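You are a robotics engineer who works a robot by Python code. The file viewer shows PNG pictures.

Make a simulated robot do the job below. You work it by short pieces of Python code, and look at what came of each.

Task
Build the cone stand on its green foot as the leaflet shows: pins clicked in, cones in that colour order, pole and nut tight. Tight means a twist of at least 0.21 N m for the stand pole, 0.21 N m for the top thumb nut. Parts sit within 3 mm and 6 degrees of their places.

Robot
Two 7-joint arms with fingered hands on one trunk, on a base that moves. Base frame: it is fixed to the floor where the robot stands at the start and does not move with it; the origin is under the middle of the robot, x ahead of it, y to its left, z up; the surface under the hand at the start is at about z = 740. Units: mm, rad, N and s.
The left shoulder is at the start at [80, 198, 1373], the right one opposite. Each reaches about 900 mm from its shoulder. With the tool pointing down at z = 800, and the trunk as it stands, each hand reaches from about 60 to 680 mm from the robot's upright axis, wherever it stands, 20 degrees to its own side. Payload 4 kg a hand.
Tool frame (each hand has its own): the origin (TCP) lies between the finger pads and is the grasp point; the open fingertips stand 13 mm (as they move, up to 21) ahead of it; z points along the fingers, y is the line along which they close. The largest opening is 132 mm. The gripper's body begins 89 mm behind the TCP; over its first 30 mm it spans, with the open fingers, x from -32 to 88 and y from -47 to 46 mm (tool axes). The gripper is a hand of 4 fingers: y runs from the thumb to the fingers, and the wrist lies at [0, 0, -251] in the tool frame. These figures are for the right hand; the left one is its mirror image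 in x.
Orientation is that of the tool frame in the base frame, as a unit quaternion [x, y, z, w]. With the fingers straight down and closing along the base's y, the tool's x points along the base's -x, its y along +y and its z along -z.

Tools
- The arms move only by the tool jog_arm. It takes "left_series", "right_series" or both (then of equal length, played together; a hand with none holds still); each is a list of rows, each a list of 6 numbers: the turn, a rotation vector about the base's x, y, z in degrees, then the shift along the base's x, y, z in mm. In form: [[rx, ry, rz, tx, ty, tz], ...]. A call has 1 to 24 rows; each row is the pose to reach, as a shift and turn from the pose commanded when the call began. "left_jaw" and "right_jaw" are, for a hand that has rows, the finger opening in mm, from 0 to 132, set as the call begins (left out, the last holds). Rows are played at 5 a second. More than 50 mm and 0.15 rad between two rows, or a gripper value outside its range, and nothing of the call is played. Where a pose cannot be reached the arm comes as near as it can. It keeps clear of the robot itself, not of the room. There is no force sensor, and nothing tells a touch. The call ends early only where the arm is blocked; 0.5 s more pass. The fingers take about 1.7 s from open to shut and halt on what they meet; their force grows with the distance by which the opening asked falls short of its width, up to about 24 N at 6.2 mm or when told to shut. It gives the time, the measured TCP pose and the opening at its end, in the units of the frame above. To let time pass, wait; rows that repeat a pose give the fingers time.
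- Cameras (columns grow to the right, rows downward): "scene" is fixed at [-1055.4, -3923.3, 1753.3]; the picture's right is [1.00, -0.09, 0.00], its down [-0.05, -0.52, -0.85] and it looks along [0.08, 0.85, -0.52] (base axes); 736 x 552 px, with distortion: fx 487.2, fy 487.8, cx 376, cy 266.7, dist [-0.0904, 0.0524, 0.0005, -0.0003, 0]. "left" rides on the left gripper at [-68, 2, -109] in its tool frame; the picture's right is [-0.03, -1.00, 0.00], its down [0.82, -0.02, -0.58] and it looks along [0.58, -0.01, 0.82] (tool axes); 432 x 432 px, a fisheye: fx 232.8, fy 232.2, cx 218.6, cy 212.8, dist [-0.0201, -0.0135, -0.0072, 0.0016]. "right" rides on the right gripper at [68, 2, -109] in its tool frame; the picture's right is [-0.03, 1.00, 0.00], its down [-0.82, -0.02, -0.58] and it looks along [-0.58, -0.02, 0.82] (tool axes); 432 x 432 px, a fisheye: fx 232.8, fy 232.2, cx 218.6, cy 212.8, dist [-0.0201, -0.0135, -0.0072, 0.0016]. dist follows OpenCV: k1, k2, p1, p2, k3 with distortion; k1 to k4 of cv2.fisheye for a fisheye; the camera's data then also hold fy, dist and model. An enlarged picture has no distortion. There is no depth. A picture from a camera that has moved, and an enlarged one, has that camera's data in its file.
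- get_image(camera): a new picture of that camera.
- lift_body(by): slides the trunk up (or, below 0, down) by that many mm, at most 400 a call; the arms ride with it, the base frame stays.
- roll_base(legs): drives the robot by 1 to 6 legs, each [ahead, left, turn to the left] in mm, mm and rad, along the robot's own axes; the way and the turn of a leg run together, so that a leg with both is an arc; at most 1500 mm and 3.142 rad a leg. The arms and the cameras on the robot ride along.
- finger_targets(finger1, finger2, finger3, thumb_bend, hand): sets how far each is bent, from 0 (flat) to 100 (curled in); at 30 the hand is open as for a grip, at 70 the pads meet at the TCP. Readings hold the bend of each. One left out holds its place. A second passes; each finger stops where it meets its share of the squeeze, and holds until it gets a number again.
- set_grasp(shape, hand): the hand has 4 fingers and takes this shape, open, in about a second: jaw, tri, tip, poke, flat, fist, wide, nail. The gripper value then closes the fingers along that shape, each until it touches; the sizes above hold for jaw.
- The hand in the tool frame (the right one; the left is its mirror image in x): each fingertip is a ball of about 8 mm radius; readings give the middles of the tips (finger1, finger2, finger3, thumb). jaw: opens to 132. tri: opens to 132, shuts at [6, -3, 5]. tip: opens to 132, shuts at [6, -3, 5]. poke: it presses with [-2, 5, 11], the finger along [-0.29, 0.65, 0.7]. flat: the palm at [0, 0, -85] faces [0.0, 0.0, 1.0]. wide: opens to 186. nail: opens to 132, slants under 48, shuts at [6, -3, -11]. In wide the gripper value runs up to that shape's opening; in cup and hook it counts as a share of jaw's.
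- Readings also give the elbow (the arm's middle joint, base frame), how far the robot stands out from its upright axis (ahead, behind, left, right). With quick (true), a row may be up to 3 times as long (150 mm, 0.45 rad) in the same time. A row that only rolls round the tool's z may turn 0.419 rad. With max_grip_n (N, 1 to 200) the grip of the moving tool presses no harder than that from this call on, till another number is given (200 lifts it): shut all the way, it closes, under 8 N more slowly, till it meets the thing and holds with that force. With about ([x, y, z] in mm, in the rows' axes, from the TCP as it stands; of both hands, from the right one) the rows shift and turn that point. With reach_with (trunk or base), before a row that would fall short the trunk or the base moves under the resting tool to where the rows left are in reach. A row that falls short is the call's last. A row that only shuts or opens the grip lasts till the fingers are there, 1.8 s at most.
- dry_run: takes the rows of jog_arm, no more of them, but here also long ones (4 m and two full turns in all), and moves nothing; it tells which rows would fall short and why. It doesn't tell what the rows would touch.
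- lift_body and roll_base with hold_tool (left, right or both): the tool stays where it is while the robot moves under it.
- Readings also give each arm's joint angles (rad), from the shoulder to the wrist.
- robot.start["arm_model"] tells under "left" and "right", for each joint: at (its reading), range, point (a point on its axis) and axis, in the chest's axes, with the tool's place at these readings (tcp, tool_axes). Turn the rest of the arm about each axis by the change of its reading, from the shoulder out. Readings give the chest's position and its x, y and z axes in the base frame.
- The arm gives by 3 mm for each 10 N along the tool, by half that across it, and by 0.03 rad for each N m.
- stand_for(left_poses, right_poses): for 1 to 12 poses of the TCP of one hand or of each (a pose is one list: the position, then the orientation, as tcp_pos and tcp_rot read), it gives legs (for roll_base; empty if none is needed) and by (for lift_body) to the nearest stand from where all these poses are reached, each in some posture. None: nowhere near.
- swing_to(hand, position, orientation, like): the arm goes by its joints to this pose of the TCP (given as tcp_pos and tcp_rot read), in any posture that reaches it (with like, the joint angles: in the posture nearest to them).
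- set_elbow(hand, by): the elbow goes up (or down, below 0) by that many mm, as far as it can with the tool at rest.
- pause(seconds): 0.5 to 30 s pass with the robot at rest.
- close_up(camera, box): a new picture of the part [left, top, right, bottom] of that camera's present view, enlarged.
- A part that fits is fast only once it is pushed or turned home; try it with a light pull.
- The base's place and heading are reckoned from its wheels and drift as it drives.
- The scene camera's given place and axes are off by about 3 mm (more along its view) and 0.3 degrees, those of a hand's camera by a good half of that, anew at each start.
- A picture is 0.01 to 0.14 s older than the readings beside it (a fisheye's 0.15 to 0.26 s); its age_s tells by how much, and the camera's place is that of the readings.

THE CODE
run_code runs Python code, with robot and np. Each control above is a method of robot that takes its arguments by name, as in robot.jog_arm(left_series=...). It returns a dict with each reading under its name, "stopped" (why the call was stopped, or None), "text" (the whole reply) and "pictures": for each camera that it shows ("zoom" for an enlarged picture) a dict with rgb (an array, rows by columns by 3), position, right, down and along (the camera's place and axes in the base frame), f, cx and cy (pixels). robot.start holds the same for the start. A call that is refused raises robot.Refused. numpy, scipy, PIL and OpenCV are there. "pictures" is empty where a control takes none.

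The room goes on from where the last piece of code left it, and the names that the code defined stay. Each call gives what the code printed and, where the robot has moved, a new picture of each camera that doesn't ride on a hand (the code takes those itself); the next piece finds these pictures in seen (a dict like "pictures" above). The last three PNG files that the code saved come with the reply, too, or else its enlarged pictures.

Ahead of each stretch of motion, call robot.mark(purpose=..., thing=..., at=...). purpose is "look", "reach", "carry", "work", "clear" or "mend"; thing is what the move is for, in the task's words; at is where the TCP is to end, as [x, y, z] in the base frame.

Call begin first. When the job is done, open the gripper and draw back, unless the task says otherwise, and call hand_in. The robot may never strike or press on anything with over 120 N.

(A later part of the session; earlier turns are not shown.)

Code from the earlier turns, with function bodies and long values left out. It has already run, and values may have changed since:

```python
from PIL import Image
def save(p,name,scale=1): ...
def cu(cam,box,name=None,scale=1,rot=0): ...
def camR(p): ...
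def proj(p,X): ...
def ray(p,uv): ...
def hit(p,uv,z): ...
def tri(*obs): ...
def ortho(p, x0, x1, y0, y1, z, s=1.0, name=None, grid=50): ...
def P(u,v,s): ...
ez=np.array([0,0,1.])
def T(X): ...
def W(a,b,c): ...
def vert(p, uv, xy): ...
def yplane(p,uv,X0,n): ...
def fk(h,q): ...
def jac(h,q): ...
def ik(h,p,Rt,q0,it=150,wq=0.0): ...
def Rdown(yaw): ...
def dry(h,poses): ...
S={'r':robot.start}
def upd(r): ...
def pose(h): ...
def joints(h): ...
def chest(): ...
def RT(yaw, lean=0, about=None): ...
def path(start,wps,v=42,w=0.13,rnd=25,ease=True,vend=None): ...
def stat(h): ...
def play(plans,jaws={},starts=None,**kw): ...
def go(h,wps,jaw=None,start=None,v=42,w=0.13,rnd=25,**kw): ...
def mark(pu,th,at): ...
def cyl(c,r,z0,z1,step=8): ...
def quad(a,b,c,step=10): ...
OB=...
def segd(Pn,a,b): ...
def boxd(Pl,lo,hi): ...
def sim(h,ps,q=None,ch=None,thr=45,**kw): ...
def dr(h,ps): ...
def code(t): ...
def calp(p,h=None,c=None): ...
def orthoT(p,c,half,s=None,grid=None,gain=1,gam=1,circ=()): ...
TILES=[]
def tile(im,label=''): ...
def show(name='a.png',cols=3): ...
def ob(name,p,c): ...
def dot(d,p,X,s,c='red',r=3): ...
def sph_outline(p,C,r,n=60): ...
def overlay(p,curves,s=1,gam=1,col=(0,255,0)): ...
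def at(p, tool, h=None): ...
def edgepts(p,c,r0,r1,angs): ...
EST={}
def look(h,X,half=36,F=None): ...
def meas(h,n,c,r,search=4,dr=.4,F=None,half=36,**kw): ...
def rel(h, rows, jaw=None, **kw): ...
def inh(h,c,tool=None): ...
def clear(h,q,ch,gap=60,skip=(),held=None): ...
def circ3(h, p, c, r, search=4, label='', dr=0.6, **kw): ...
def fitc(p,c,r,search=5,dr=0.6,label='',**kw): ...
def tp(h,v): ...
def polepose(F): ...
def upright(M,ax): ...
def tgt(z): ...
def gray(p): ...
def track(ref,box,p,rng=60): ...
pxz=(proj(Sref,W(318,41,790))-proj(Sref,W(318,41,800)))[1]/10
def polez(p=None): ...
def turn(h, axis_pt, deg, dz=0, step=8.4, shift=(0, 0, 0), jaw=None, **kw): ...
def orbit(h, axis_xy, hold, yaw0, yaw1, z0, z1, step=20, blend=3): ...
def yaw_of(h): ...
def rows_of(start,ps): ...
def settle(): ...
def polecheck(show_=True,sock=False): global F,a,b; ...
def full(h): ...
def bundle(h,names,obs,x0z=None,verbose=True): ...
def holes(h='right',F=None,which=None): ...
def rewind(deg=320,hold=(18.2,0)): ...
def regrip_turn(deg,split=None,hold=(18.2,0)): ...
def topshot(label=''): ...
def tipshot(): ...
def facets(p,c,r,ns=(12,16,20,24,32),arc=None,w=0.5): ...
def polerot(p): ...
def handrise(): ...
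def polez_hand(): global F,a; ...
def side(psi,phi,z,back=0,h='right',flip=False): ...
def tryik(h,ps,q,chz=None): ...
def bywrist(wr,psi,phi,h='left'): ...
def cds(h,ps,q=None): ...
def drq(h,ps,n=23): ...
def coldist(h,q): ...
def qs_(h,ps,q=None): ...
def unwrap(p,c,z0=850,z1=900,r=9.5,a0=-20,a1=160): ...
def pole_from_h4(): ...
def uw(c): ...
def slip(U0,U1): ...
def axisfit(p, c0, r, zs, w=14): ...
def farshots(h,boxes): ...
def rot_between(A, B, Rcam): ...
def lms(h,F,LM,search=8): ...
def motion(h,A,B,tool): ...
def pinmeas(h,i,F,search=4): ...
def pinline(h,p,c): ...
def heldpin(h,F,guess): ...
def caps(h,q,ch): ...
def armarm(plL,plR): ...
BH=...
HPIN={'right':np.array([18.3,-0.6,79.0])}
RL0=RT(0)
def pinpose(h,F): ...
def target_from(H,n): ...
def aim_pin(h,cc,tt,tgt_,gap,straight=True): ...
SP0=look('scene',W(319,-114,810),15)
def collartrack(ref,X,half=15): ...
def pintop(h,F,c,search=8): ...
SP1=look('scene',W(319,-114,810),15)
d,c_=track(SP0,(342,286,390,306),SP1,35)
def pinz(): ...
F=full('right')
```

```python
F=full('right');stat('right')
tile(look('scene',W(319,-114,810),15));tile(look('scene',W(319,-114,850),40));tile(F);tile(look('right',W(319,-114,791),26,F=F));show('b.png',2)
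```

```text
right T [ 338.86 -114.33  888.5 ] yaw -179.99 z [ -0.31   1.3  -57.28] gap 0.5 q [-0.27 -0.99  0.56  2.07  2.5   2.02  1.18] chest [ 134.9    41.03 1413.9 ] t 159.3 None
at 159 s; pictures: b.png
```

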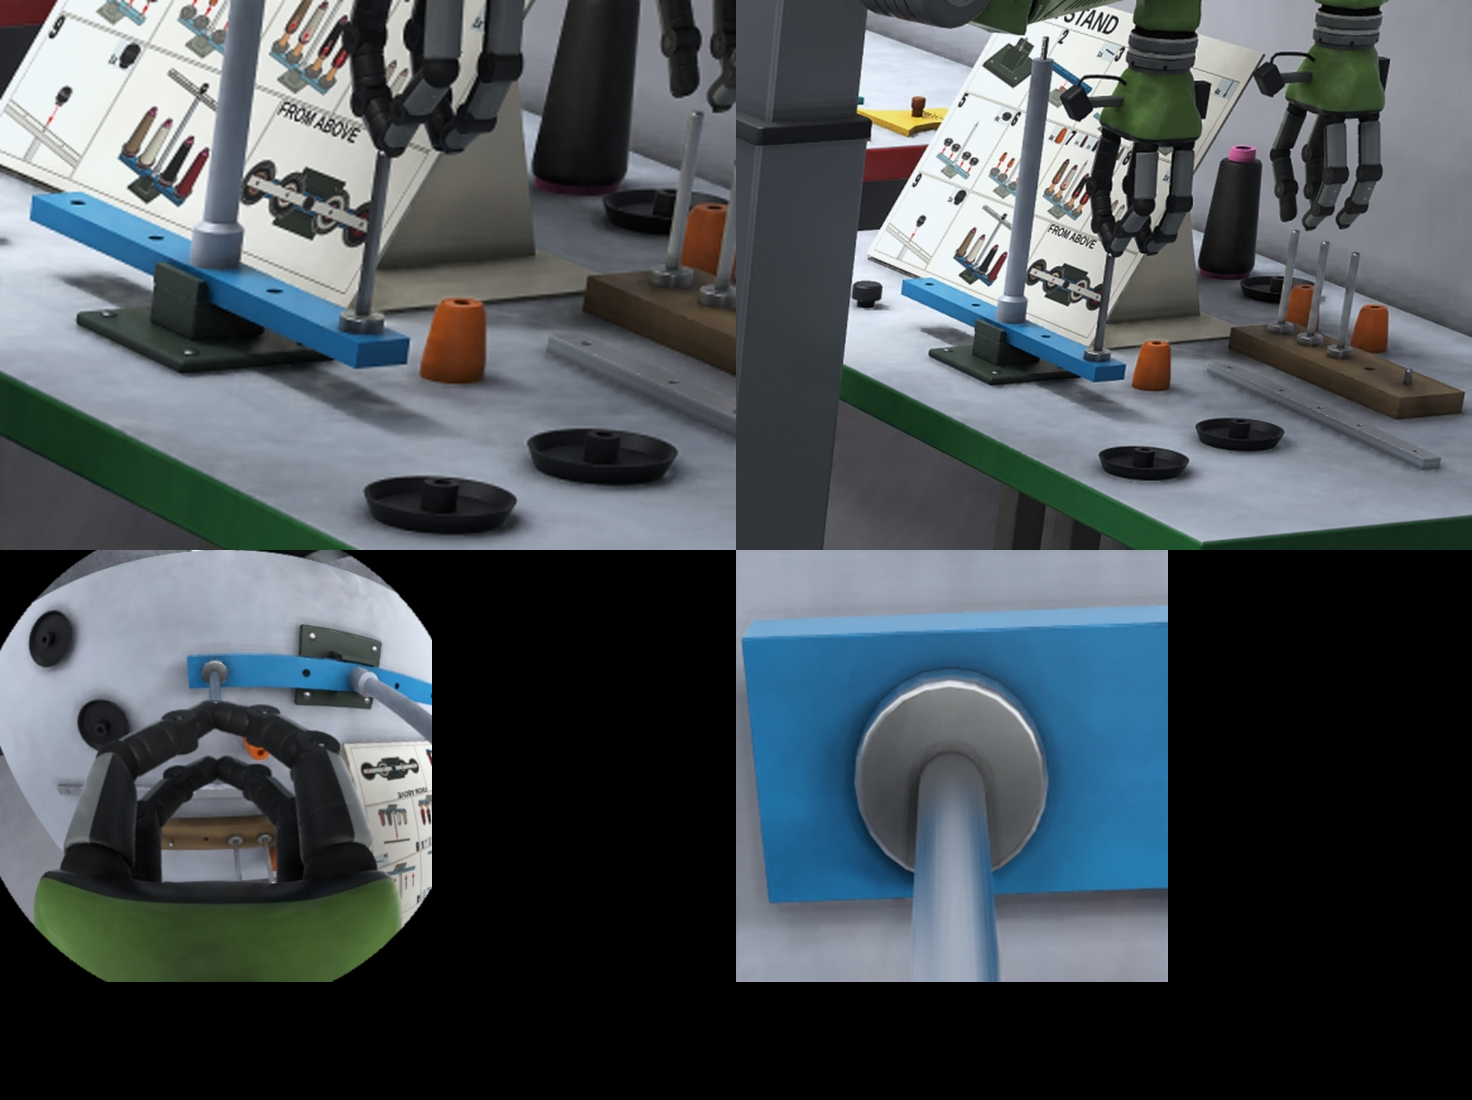

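```python
FL=full('left');stat('left');print(T(EST['left'][0]))
c,t=pinmeas('left',3,FL);print(c,t)
cR=fitc(look('right',W(319,-114,791),26,F=F),(319.4,-114,791),11.8,5,.25,'collar');print(cR)
show('c.png',3)
```

```text
left T [618.58   8.95 873.8 ] yaw 0.01 z [  0.04   0.34 -57.3 ] gap 19.9 q [-0.52  0.09  0.69  0.81  0.63 -1.95 -0.41] chest [ 134.9    41.03 1413.9 ] t 159.3 None
[617.48  10.07 873.27]
pin3col 598.82 12.02 z767.3 r11.80
pin3top 596.23 13.59 z855.0 r1.74
[598.82  12.02 767.3 ] [596.23  13.59 855.  ]
collar 319.02 -114.67 z791.0 r11.66
[ 319.02 -114.67  791.  ]
at 159 s; pictures: c.png
```

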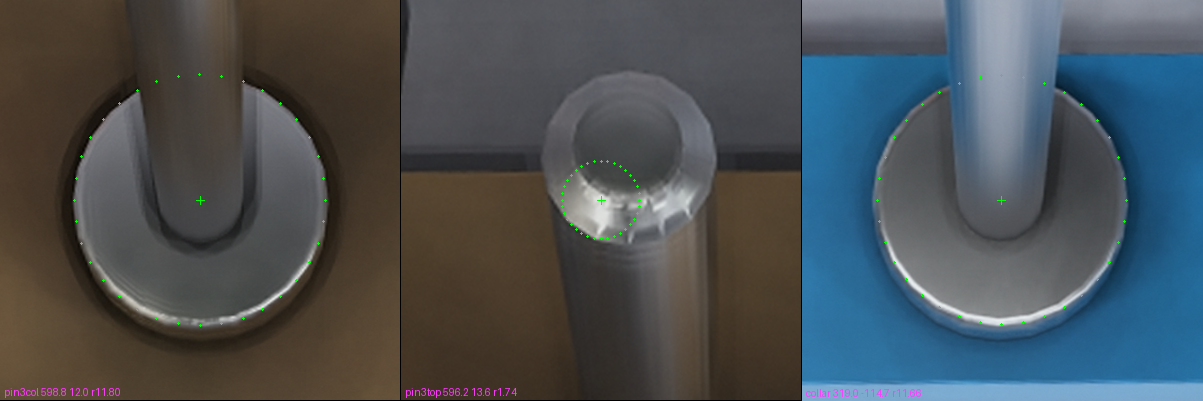

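```python
SPa=look('scene',W(319,-114,810),15)
mark('work','pin',W(337.3,-114,874))
rel('right',[[0,0,5],[0,-0.3,5],[0,-0.3,-3],[0,-0.3,-9]],jaw=20)
rel('right',[[0,0,0]],jaw=0)
z0=T(pose('right')[0])[2]
rel('right',[[0,0,2.8]])
print('rose',T(pose('right')[0])[2]-z0)
p=look('scene',W(319,-114,810),15);print(track(SPa,(336,308,388,340),p,25)[0]/pxz);tile(SPa);tile(p);show('d.png',2)
```

```text
right T [ 339.42 -113.22  883.9 ] yaw -179.75 z [ -0.41   1.54 -57.28] gap 20.5 q [-0.27 -0.95  0.52  2.08  2.5   2.01  1.18] chest [ 134.27   40.96 1414.2 ] t 160.6 None
right T [ 339.08 -110.68  882.9 ] yaw 179.79 z [ -0.64   1.46 -57.28] gap 8.0 q [-0.28 -0.95  0.51  2.08  2.5   2.01  1.19] chest [ 134.26   42.71 1415.  ] t 161.7 None
right T [ 339.1  -112.84  882.6 ] yaw -179.99 z [ -0.54   1.33 -57.28] gap 4.5 q [-0.29 -0.95  0.51  2.08  2.5   2.01  1.19] chest [ 134.26   41.38 1413.1 ] t 162.4 None
rose -0.2999999999999545
[ 0.08 -0.03]
at 162 s; pictures: scene, d.png
```

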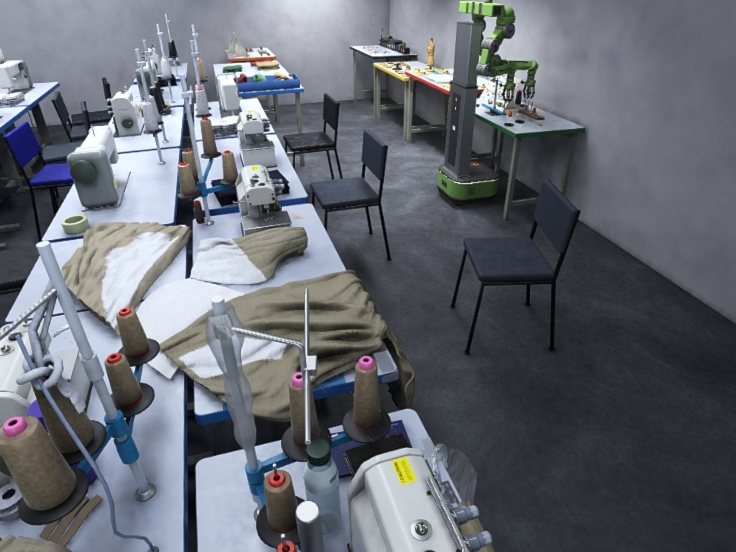

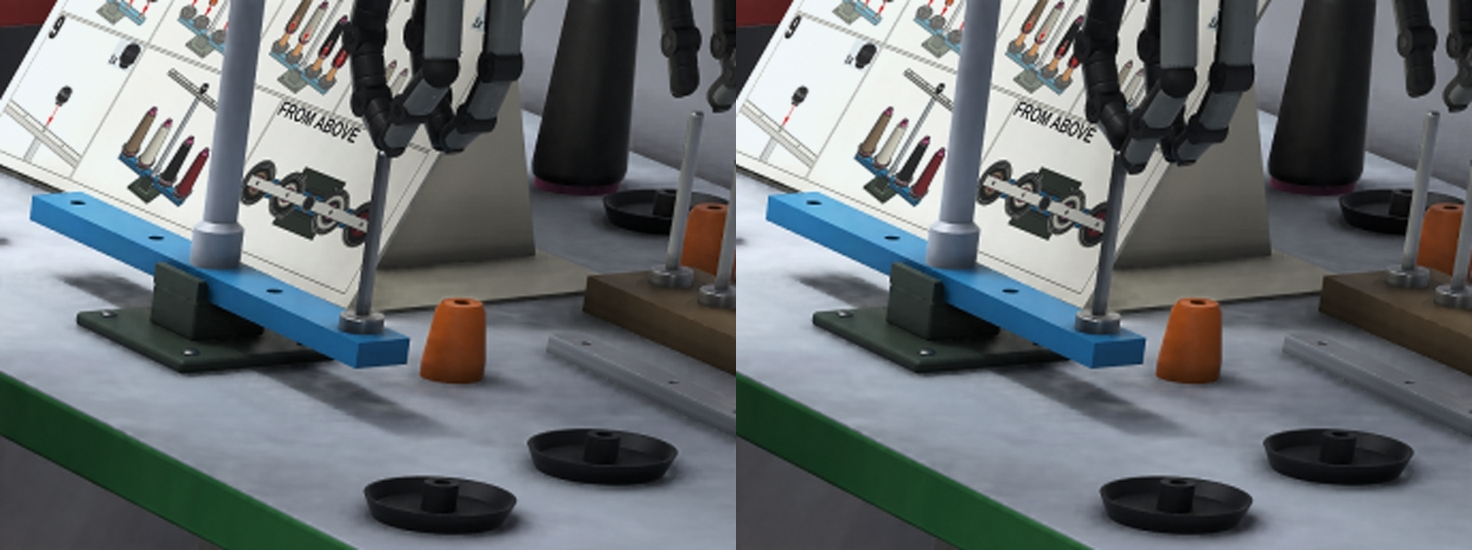

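```python
F=full('right');stat('right');print({k:v for k,v in S['r'].items() if k.startswith('right') and ('finger' in k or 'tip' in k or 'thumb' in k)})
tile(look('right',W(319,-114,875),50,F=F));tile(look('scene',W(319,-114,875),6));show('e.png',2)
```

```text
right T [ 338.68 -113.77  881.2 ] yaw -179.99 z [ -0.3    1.42 -57.28] gap 5.4 q [-0.28 -0.95  0.51  2.08  2.5   2.    1.19] chest [ 134.15   40.89 1413.2 ] t 162.9 None
{'right_finger_gap': 5.4, 'right_fingertips': [[18.4, -1.2, -4.1], [-18.1, 5.9, 5.7], [-17.6, -6.0, 5.6], [18.2, -11.8, 5.4]]}
at 163 s; pictures: scene, e.png
```

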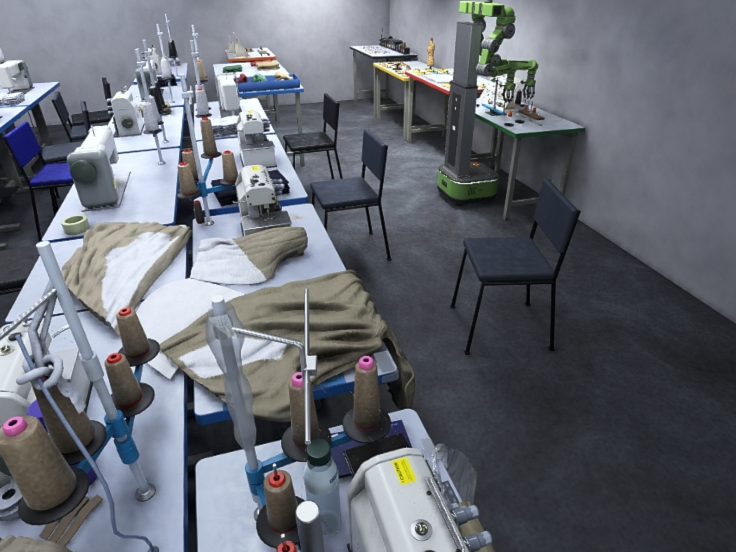

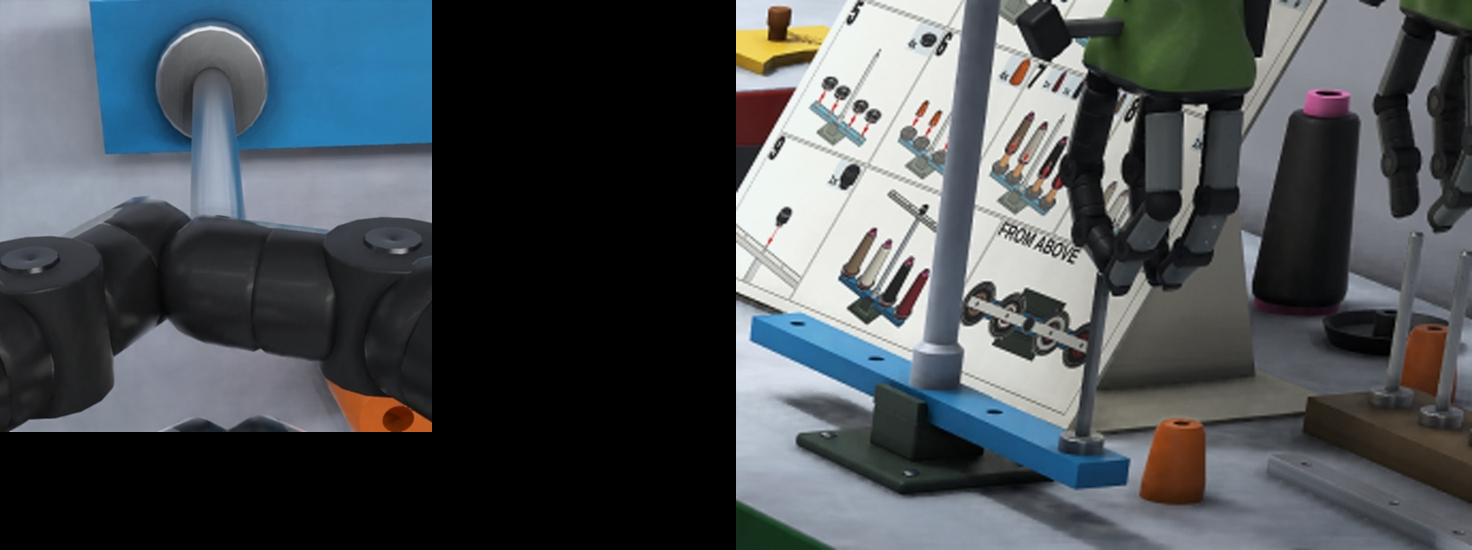

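```python
def tips(h): print(h,'tips',S['r'][h+'_fingertips'])
mark('mend','pin',W(337.3,-114,873))
rel('right',[[0,0,9],[0,0,16],[0,0,16]],jaw=22);tips('right')
```

```text
right T [ 338.12 -113.54  893.1 ] yaw -179.99 z [ -0.09   1.28 -57.29] gap 22.8 q [-0.29 -0.98  0.53  2.11  2.48  2.04  1.19] chest [ 135.3    40.52 1413.6 ] t 164.1 None
right tips [[17.7, 21.3, 5.9], [-17.5, 19.2, 5.1], [-18.0, -18.3, 5.0], [17.7, -19.2, 4.1]]
at 164 s; pictures: scene
```

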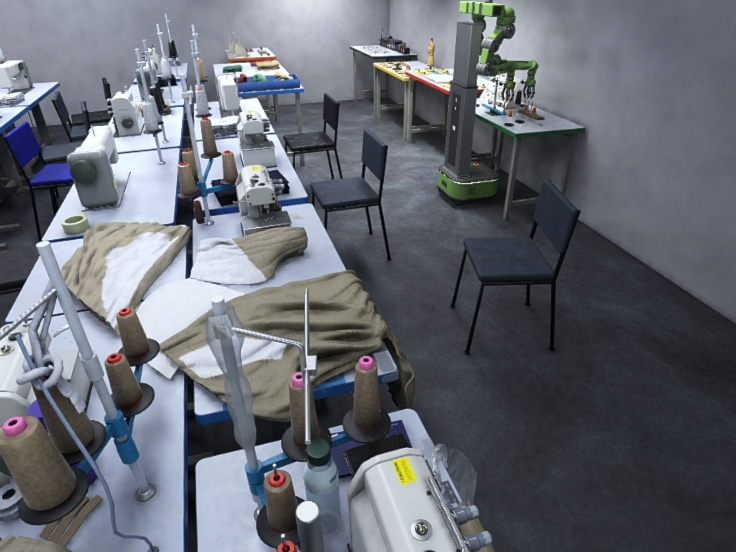

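```python
F=full('right');t=pintop('right',F,(319.4,-114,876.5),5);pc=tp('right',[18,0,5]);print(t,pc)
mark('work','pin',W(337.3,-114,873))
d=t-pc;d[:2]=np.clip(d[:2],-1.5,1.5)
rel('right',[[d[0],d[1],-10],[d[0],d[1],-20]]);tips('right')
rel('right',[[0,0,0]],jaw=0);tips('right')
z0=T(pose('right')[0])[2]
rel('right',[[0,0,2.6]]);tips('right')
print('rose',T(pose('right')[0])[2]-z0)
p=look('scene',W(319,-114,810),15);print(track(SPa,(336,308,388,340),p,25)[0]/pxz);tile(p);show('d.png',2)
```

```text
top 319.96 -115.13 z876.5 r4.00
[ 319.96 -115.13  876.5 ] [ 318.91 -113.31  887.86]
right T [ 337.38 -117.68  873.4 ] yaw -179.99 z [ -0.2    1.29 -57.29] gap 22.2 q [-0.27 -0.95  0.48  2.07  2.52  1.96  1.2 ] chest [ 135.38   40.4  1413.7 ] t 165.4 None
right tips [[17.8, 18.5, 5.1], [-17.5, 19.2, 5.1], [-18.0, -18.3, 5.0], [17.7, -19.2, 4.1]]
right T [ 337.28 -117.66  873.5 ] yaw -179.99 z [ -0.09   1.28 -57.29] gap 2.2 q [-0.27 -0.95  0.48  2.07  2.52  1.96  1.2 ] chest [ 135.3    40.52 1413.7 ] t 166.7 None
right tips [[18.3, 11.8, 6.8], [-18.5, 6.1, 6.0], [-18.5, -7.8, 6.0], [18.0, -11.3, 4.4]]
right T [ 337.47 -117.29  873.5 ] yaw -179.99 z [ -0.09   1.28 -57.29] gap 1.0 q [-0.28 -0.95  0.48  2.07  2.52  1.96  1.21] chest [ 135.72   40.12 1413.5 ] t 167.2 None
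right tips [[17.9, 9.1, 5.1], [-17.9, 3.8, 3.8], [-18.1, -6.3, 4.3], [17.7, -6.9, 3.8]]
rose 0.0
[ 0.16 -1.22]
at 167 s; pictures: scene, d.png
```

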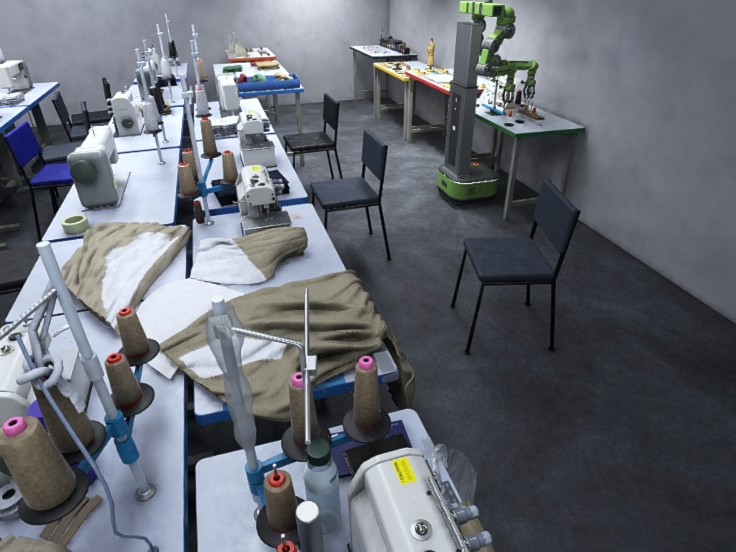

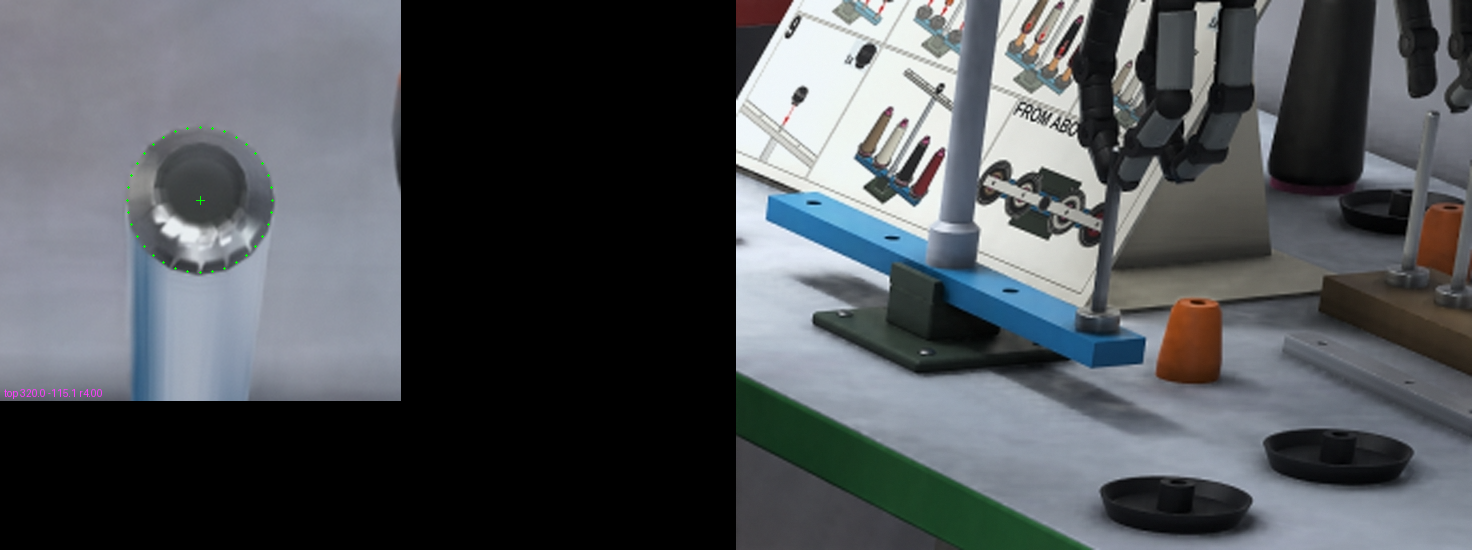

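```python
F=full('right');stat('right');tips('right');print(T(EST['right'][0]))
p=look('scene',W(319,-114,810),15);print(track(SPa,(336,308,388,340),p,25)[0]/pxz)
tile(look('right',W(319,-114,865),60,F=F));
def crop(p,box,s): 
    im=Image.fromarray(p['rgb']).crop(box);return im.resize((im.width*s,im.height*s),Image.LANCZOS)
tile(crop(SPa,(320,290,420,370),5));tile(crop(p,(320,290,420,370),5))
print(fitc(look('right',W(319,-114,791),26,F=F),(319.4,-114,791),11.8,5,.25,'collar'))
show('e.png',2)
```

```text
right T [ 338.99 -116.    872.9 ] yaw -179.88 z [  0.15   1.37 -57.28] gap 1.0 q [-0.28 -0.95  0.48  2.08  2.52  1.96  1.22] chest [ 135.62   40.14 1413.6 ] t 167.7 None
right tips [[17.9, 9.1, 5.1], [-17.9, 3.8, 3.8], [-18.1, -6.3, 4.3], [17.7, -6.9, 3.8]]
[ 337.77 -115.84  872.9 ]
[ 0.17 -1.34]
collar 319.81 -114.37 z791.0 r11.91
[ 319.81 -114.37  791.  ]
at 168 s; pictures: scene, e.png
```

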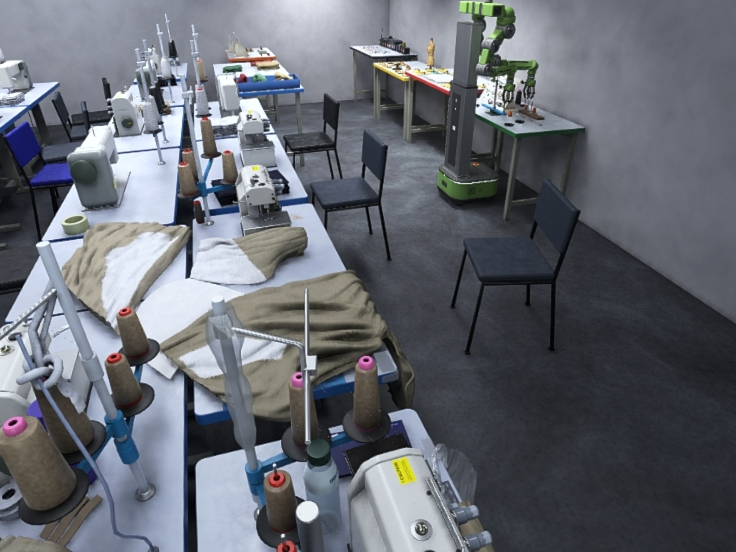

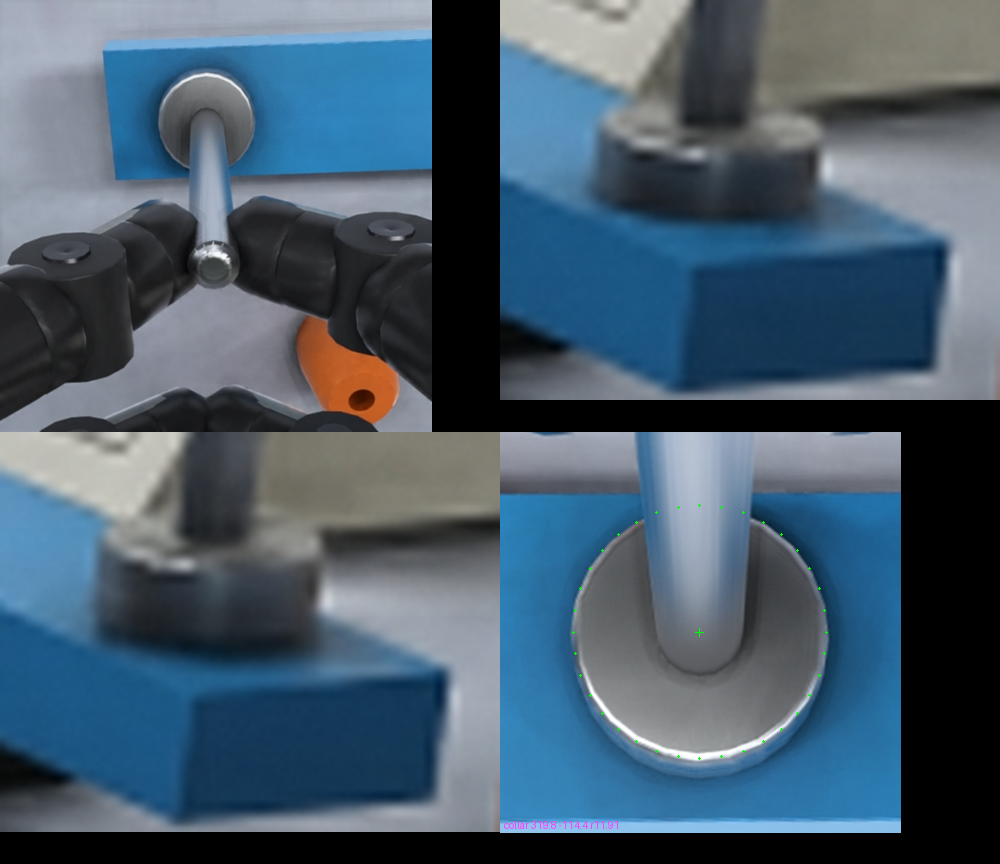

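```python
mark('work','pin',W(337.3,-115,875))
rel('right',[[0,0,2.0]]);F=full('right');stat('right');tips('right');print(T(EST['right'][0]))
p=look('scene',W(319,-114,810),15);print(track(SPa,(336,308,388,340),p,25)[0]/pxz)
tile(look('right',W(319,-114,865),60,F=F));tile(crop(p,(320,290,420,370),5));show('e.png',2)
```

```text
right T [ 338.01 -117.62  873.7 ] yaw -179.88 z [  0.15   1.37 -57.28] gap 1.0 q [-0.28 -0.95  0.48  2.08  2.52  1.96  1.21] chest [ 136.6    38.59 1413.7 ] t 168.3 None
right T [ 338.46 -117.41  874.1 ] yaw -179.88 z [  0.27   1.35 -57.28] gap 1.5 q [-0.28 -0.95  0.48  2.08  2.52  1.96  1.21] chest [ 136.51   38.61 1413.7 ] t 168.8 None
right tips [[17.9, 9.1, 5.1], [-17.9, 3.8, 3.8], [-18.1, -6.3, 4.3], [17.7, -6.9, 3.8]]
[ 338.53 -116.88  874.75]
[ 0.18 -1.72]
at 169 s; pictures: scene, e.png
```

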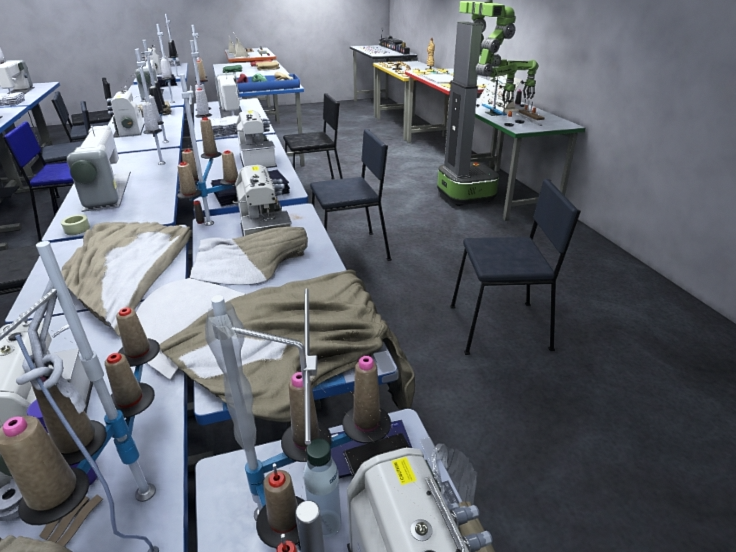

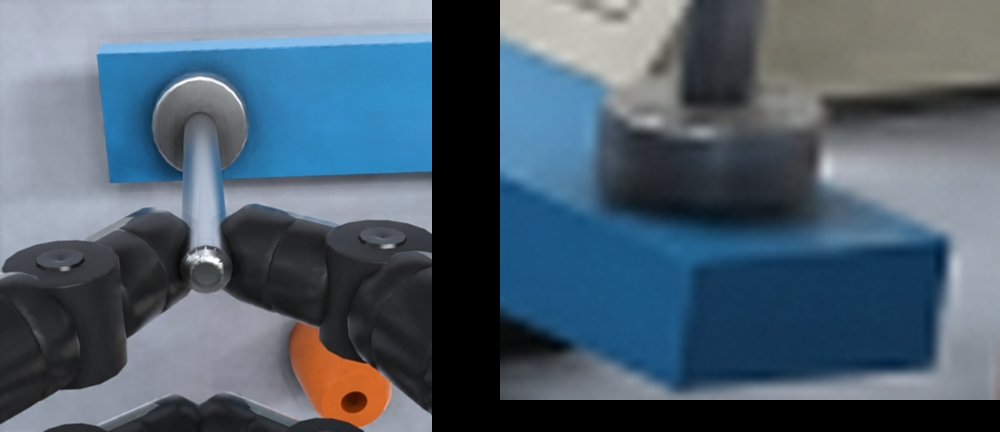

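```python
mark('clear','pin',W(345,-116,905))
rel('right',[[0,1,-5.5]])
rel('right',[[0,0,0]],jaw=20);tips('right')
p=look('scene',W(319,-114,810),15);print(track(SPa,(336,308,388,340),p,25)[0]/pxz);tile(crop(p,(320,290,420,370),5))
show('e.png')
OB['pin1s']=cyl((319.4,-114),4,784,878.5)
print(HPIN,BH)
```

```text
right T [ 337.4  -113.99  873.7 ] yaw -179.88 z [  0.04   1.38 -57.28] gap 1.8 q [-0.28 -0.94  0.48  2.07  2.52  1.96  1.22] chest [ 135.97   41.19 1414.2 ] t 169.5 None
right T [ 337.75 -114.69  872.1 ] yaw -179.99 z [  0.04   1.38 -57.28] gap 19.2 q [-0.28 -0.94  0.48  2.07  2.52  1.96  1.22] chest [ 136.12   40.95 1414.  ] t 170.7 None
right tips [[17.6, 17.6, 5.0], [-18.3, 16.8, 4.5], [-18.5, -17.5, 5.8], [18.2, -18.1, 4.8]]
[ 0.02 -1.65]
{'right': array([18.3, -0.6, 79. ])} {'h1': array([ 319.4, -114. ,  784.3]), 'h2': array([319.1, -24. , 784.3]), 'h4': array([318.5, 106. , 784.3]), 'h5': array([318.2, 196. , 784.3])}
at 171 s; pictures: scene, e.png
```

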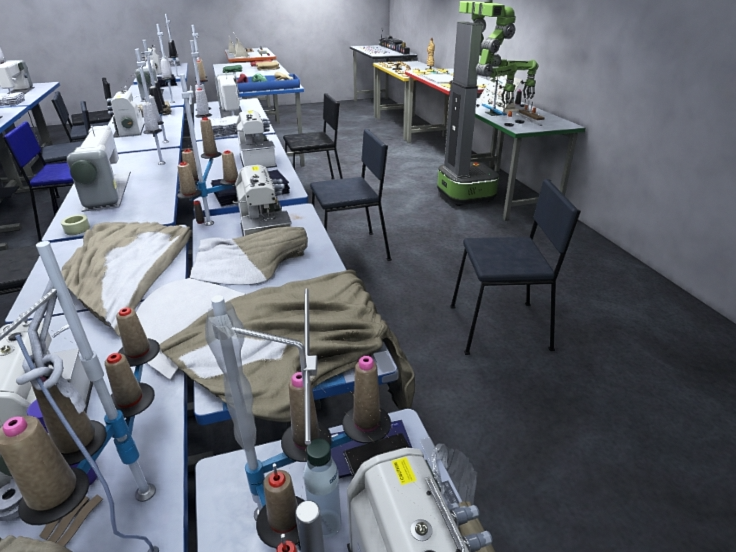

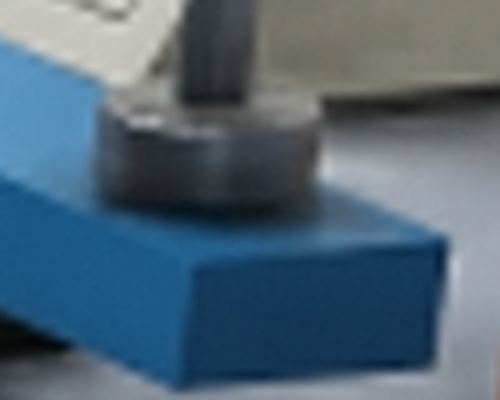

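```python
def ptrack(ref=None,box=(336,308,388,340),X=(319,-114,810)):
    p=look('scene',W(*X),15);d,m=track(ref or SPa,box,p,25);print('collar vs pressed home',d/pxz,'%.2f'%m);return p
mark('work','pin',W(337.4,-114.5,882))
rel('right',[[0,0,11],[0,0,22]])
rel('right',[[0,0,0]],jaw=0);tips('right');ptrack()
rel('right',[[0,0,-5],[0,0,-9],[0,0,-12.5]]);tips('right');p=ptrack();tile(crop(p,(320,290,420,370),5))
mark('clear','pin',W(337.4,-114.5,905))
rel('right',[[0,0,10],[0,0,22]]);p=ptrack();tile(crop(p,(320,290,420,370),5));show('e.png')
```

```text
right T [ 338.8  -115.95  891.9 ] yaw -179.99 z [  0.15   1.37 -57.28] gap 19.3 q [-0.28 -0.97  0.53  2.11  2.48  2.04  1.17] chest [ 136.14   41.05 1414.  ] t 171.5 None
right T [ 338.74 -115.74  891.9 ] yaw -179.99 z [  0.04   1.38 -57.28] gap 0.0 q [-0.28 -0.97  0.53  2.11  2.48  2.04  1.17] chest [ 136.16   41.15 1414.  ] t 172.8 None
right tips [[17.3, 6.2, 6.9], [-17.5, 5.4, 5.5], [-18.1, -7.4, 4.4], [18.6, -4.2, 5.0]]
collar vs pressed home [ 0.04 -1.63] 0.83
right T [ 340.01 -113.77  887.1 ] yaw -179.99 z [ -0.19   1.4  -57.28] gap 0.0 q [-0.27 -0.95  0.52  2.09  2.49  2.03  1.16] chest [ 135.55   41.6  1414.2 ] t 173.9 None
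right tips [[18.6, 5.8, 5.7], [-18.4, 3.6, 5.8], [-17.8, -6.1, 5.2], [18.3, -0.5, 4.0]]
collar vs pressed home [-0.42 -0.12] 0.97
right T [ 339.16 -115.73  902.9 ] yaw -179.99 z [ -0.09   1.28 -57.29] gap 0.0 q [-0.28 -0.98  0.55  2.12  2.46  2.08  1.15] chest [ 135.85   41.12 1413.9 ] t 174.8 None
collar vs pressed home [-0.41 -0.3 ] 0.95
at 175 s; pictures: scene, e.png
```

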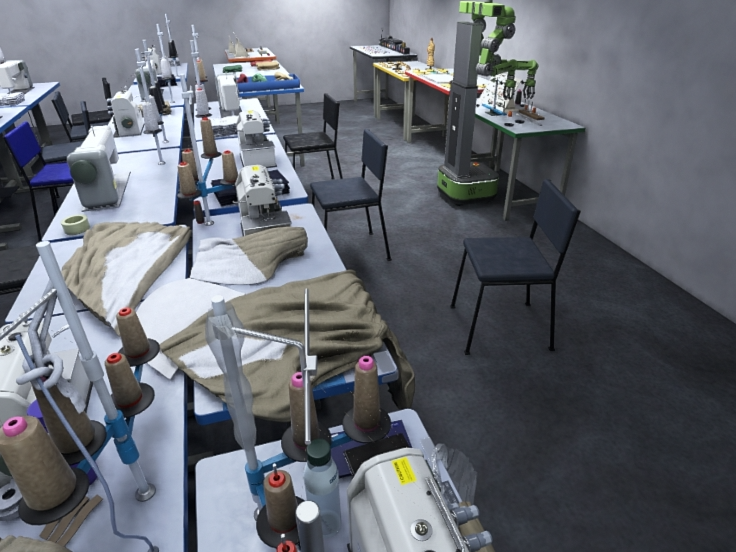

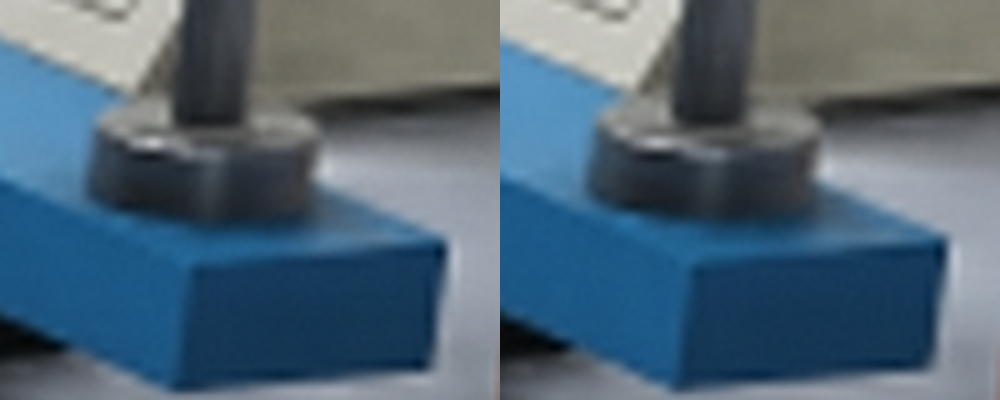

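```python
F=full('right');stat('right')
c=fitc(look('right',W(319,-114,791),26,F=F),(319.4,-114,790.8),11.8,5,.25,'collar')
tile(look('right',W(319,-114,830),50,F=F));
H=holes('right',F,['h2']);print(H)
p=look('scene',W(319,-114,830),15);tile(overlay(p,[proj(p,np.array([W(319.4,-114,z) for z in np.arange(784,880,10)]))]))
show('e.png',2)
```

```text
right T [ 339.55 -115.82  902.6 ] yaw -179.99 z [ -0.09   1.28 -57.29] gap 0.0 q [-0.28 -0.98  0.55  2.12  2.46  2.08  1.15] chest [ 136.21   40.93 1414.  ] t 175.9 None
collar 319.05 -114.53 z790.8 r11.90
h2 318.53 -24.13 z784.3 r4.51
{'h2': array([318.53, -24.13, 784.3 ])}
at 176 s; pictures: scene, e.png
```

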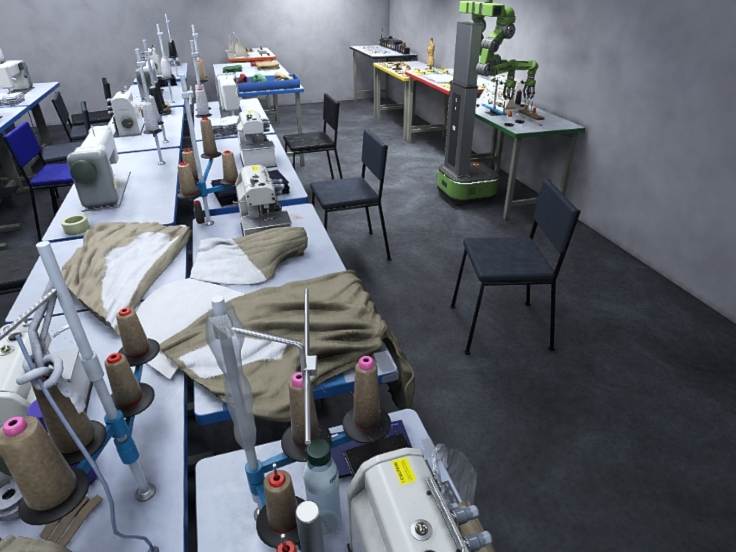

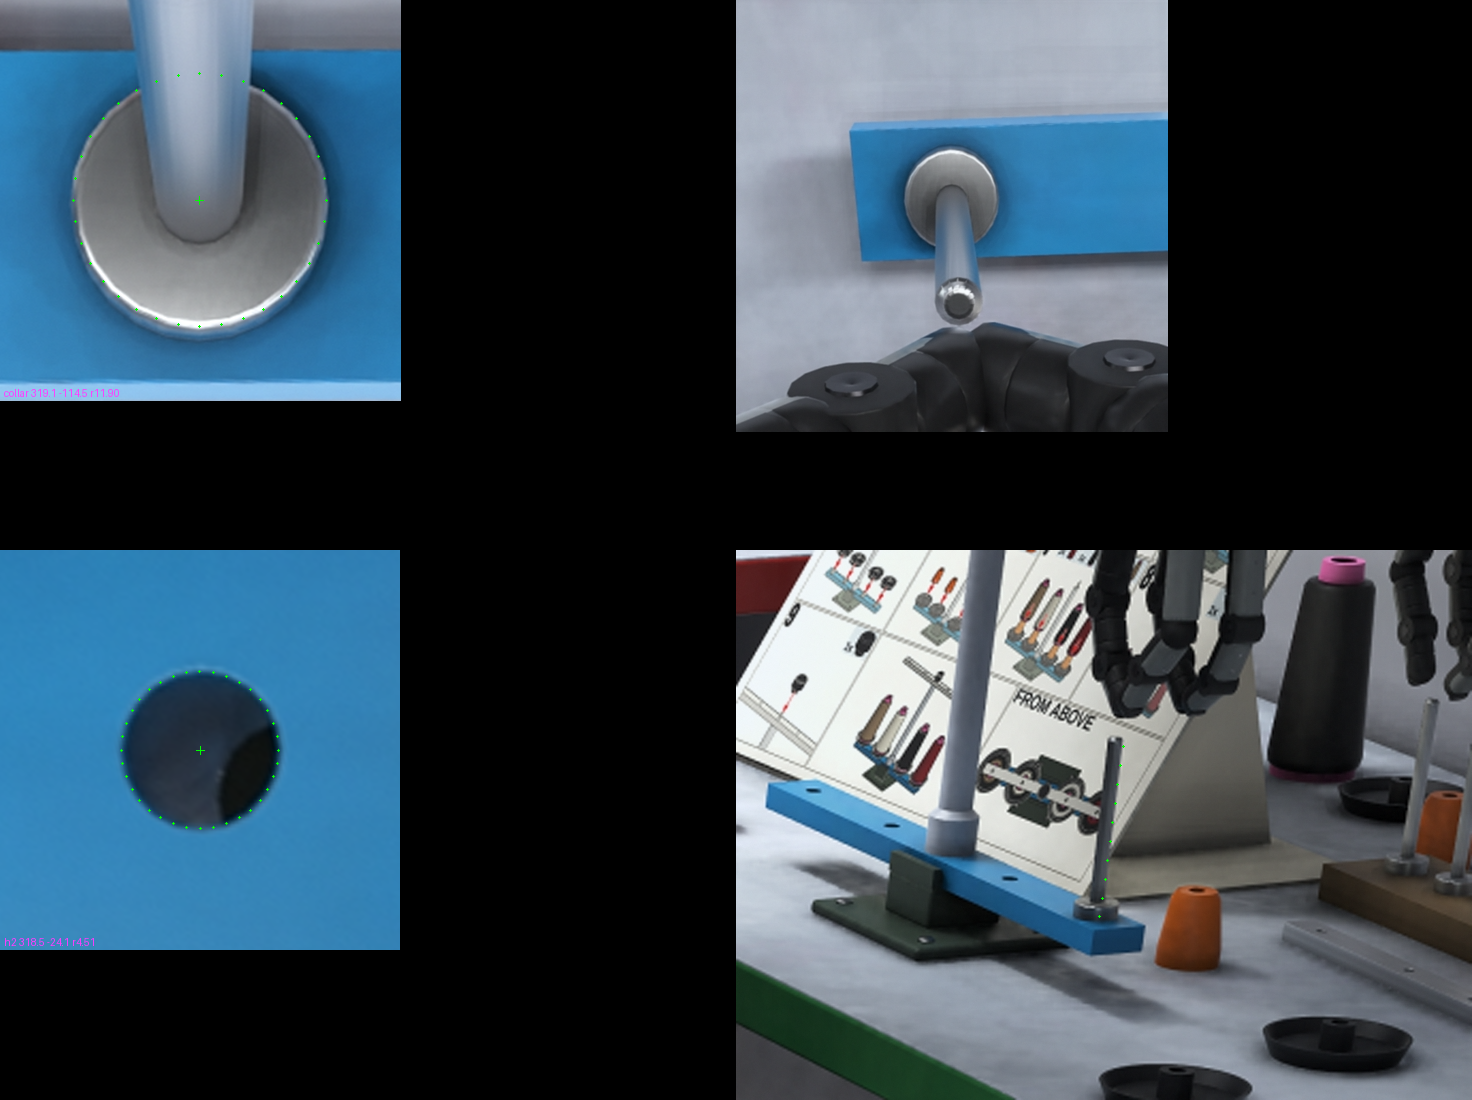

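```python
t=pintop('right',F,(316,-114.5,876.5),6);TILES.clear()
HPIN['left']=np.array([-18,0,79.])
gL=W(598.8,12.2,842.5)-RL0@np.array([-18,0,5]);print(T(gL))
def tgtL(n,yaw,gap): M=RT(yaw);return W(BH[n][0],BH[n][1],784.3+gap+17.5)-M@HPIN['left'],M
eL=tgtL('h5',0,14);print(T(eL[0]))
wps=[(gL+ez*35,None),(W(560,-4,900),None),(W(445,0,905),None),(W(435,110,905),None),(eL[0]+ez*8,None),eL]
pl=path((gL,RL0),wps,rnd=30)
held=((10,-12,-8),(30,12,97))
q=sim('left',pl,gap=8,held=held,skip=('pin4',));qs_('left',pl);armarm(pl,[pose('right')])
pl2=pl+[(eL[0]-ez*z,eL[1]) for z in (30,60,92)];q=sim('left',pl2,gap=10,skip=('pin4',));qs_('left',pl2)
dr('left',pl2);
```

```text
top 316.97 -114.16 z876.5 r4.00
[616.8  12.2 847.5]
[336.2 196.  894.8]
left 13 rows; ik err 0.1 q [-0.34 -1.15  0.8   1.94  0.63 -1.94 -0.61] {'leaflet': (13, 'body', 0), 'pole': (25, 'cam', 6), 'pin3': (20, 'fing', 0), 'bar': (14, 'held', 12)}
-0.52/0.07/160 -0.56/-0.03/151 -0.61/-0.17/143 -0.67/-0.31/141 -0.73/-0.45/146 -0.75/-0.58/146 -0.70/-0.69/142 -0.60/-0.79/136 -0.53/-0.89/131 -0.47/-1.01/128 -0.41/-1.12/130 -0.36/-1.15/126 -0.34/-1.15/122
arm-arm (53, 5)
left 16 rows; ik err 0.1 q [-0.34 -0.97  0.61  1.73  0.49 -1.64 -0.74] {'leaflet': (13, 'body', 0), 'pole': (25, 'cam', 6), 'pin3': (19, 'fing', 0), 'bar': (4, 'fing', 15)}
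-0.52/0.07/160 -0.56/-0.03/151 -0.61/-0.17/143 -0.67/-0.31/141 -0.73/-0.45/146 -0.75/-0.58/146 -0.70/-0.69/142 -0.60/-0.79/136 -0.53/-0.89/131 -0.47/-1.01/128 -0.41/-1.12/130 -0.36/-1.15/126 -0.34/-1.15/122 -0.34/-1.09/121 -0.34/-1.03/119 -0.34/-0.97/117
every row is in reach
at 176 s; pictures: scene, 833_zoom.png
```

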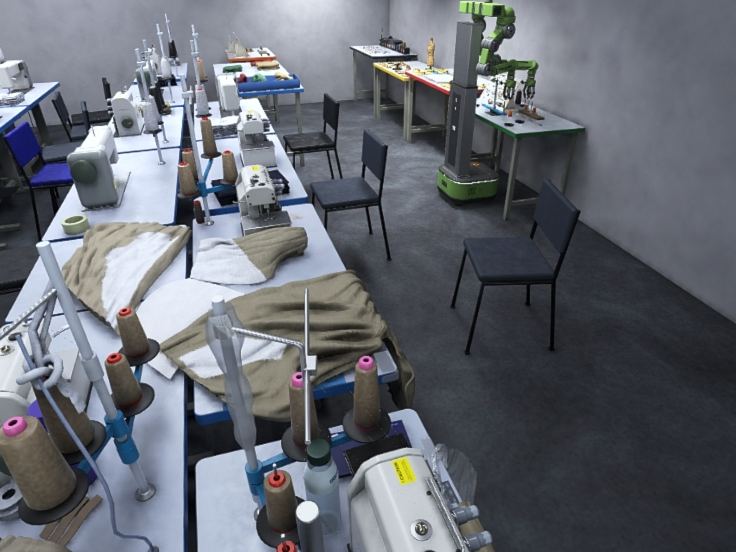

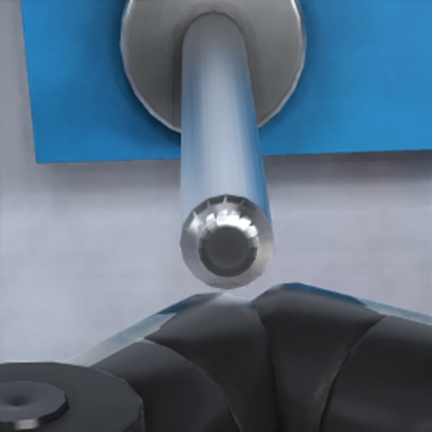

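```python
FL=full('left');c=meas('left','pin3col',(599,12.2,767.3),11.75,F=FL,search=4,half=24,dr=.2);TILES.clear()
gL=W(c[0],c[1]+.2,842.5)-RL0@np.array([-18,0,5])
mark('reach','pin',gL)
go('left',[(gL,RL0)],start=EST['left'],v=14)
FL=full('left');t=pintop('left',FL,(599,12.2,853),4);print('pinch',tp('left',[-18,0,5]));tile(look('left',W(599,12,850),50,F=FL));show('e.png')
```

```text
pin3col 598.26 12.99 z767.3 r11.74
left T [616.31  12.03 848.4 ] yaw 0.01 z [  0.21  -0.14 -57.3 ] gap 19.9 q [-0.51  0.1   0.64  0.81  0.59 -1.86 -0.47] chest [ 136.24   41.03 1414.  ] t 177.1 None
camera/readings differ [-2.62  3.63  0.98]
top 597.09 12.81 z853.0 r4.00
pinch [596.99  13.74 843.97]
at 178 s; pictures: scene, e.png
```

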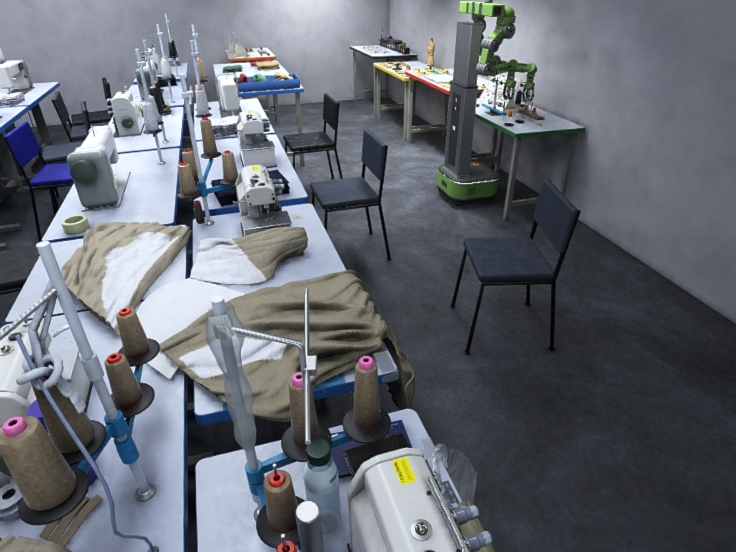

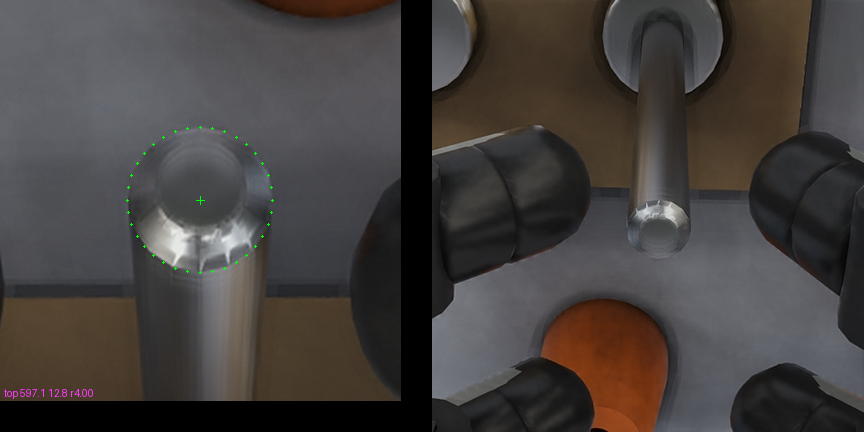

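```python
rel('left',[[0.1,-0.9,0]],jaw=0);
if S['r']['left_finger_gap']>4: rel('left',[[0,0,0]],jaw=0)
tips('left')
mark('carry','pin',eL[0])
s0=pose('left');s0=(s0[0],RL0)
pl=[(s0[0]+ez*7,RL0),(s0[0]+ez*18,RL0)]+path((s0[0]+ez*18,RL0),[(gL+ez*38,None),(W(560,-4,900),None),(W(445,0,905),None),(W(435,110,905),None),(eL[0]+ez*8,None),eL],rnd=30,v=38)
play({'left':pl},starts={'left':s0});tips('left')
del OB['pin4']
FL=full('left');cc,tt=pinpose('left',FL);print(inh('left',cc),inh('left',tt));tile(FL);tile(look('scene',W(318,196,820),15));show('e.png',2)
```

```text
left T [616.    12.93 849.2 ] yaw 0.01 z [  0.21  -0.14 -57.3 ] gap 2.3 q [-0.51  0.1   0.64  0.81  0.59 -1.86 -0.47] chest [ 136.24   41.03 1414.  ] t 179.1 None
left tips [[-18.1, 9.6, 5.7], [18.5, 5.8, 4.2], [17.9, -4.7, 4.3], [-18.1, -7.5, 5.3]]
left T [336.53 197.4  893.7 ] yaw 0.01 z [  0.32  -0.27 -57.3 ] gap 1.9 q [-0.32 -1.18  0.84  1.92  0.62 -1.92 -0.63] chest [ 132.94   40.96 1413.  ] t 183.6 None
left tips [[-17.8, 8.7, 4.8], [18.5, 5.8, 4.2], [17.9, -4.7, 4.3], [-18.3, -7.6, 4.3]]
collar 319.71 199.30 z814.3 r11.55
top 320.13 198.83 z899.8 r4.00
[-16.48  -0.64  79.  ] [-15.69   0.23  -6.49]
at 184 s; pictures: scene, e.png
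```

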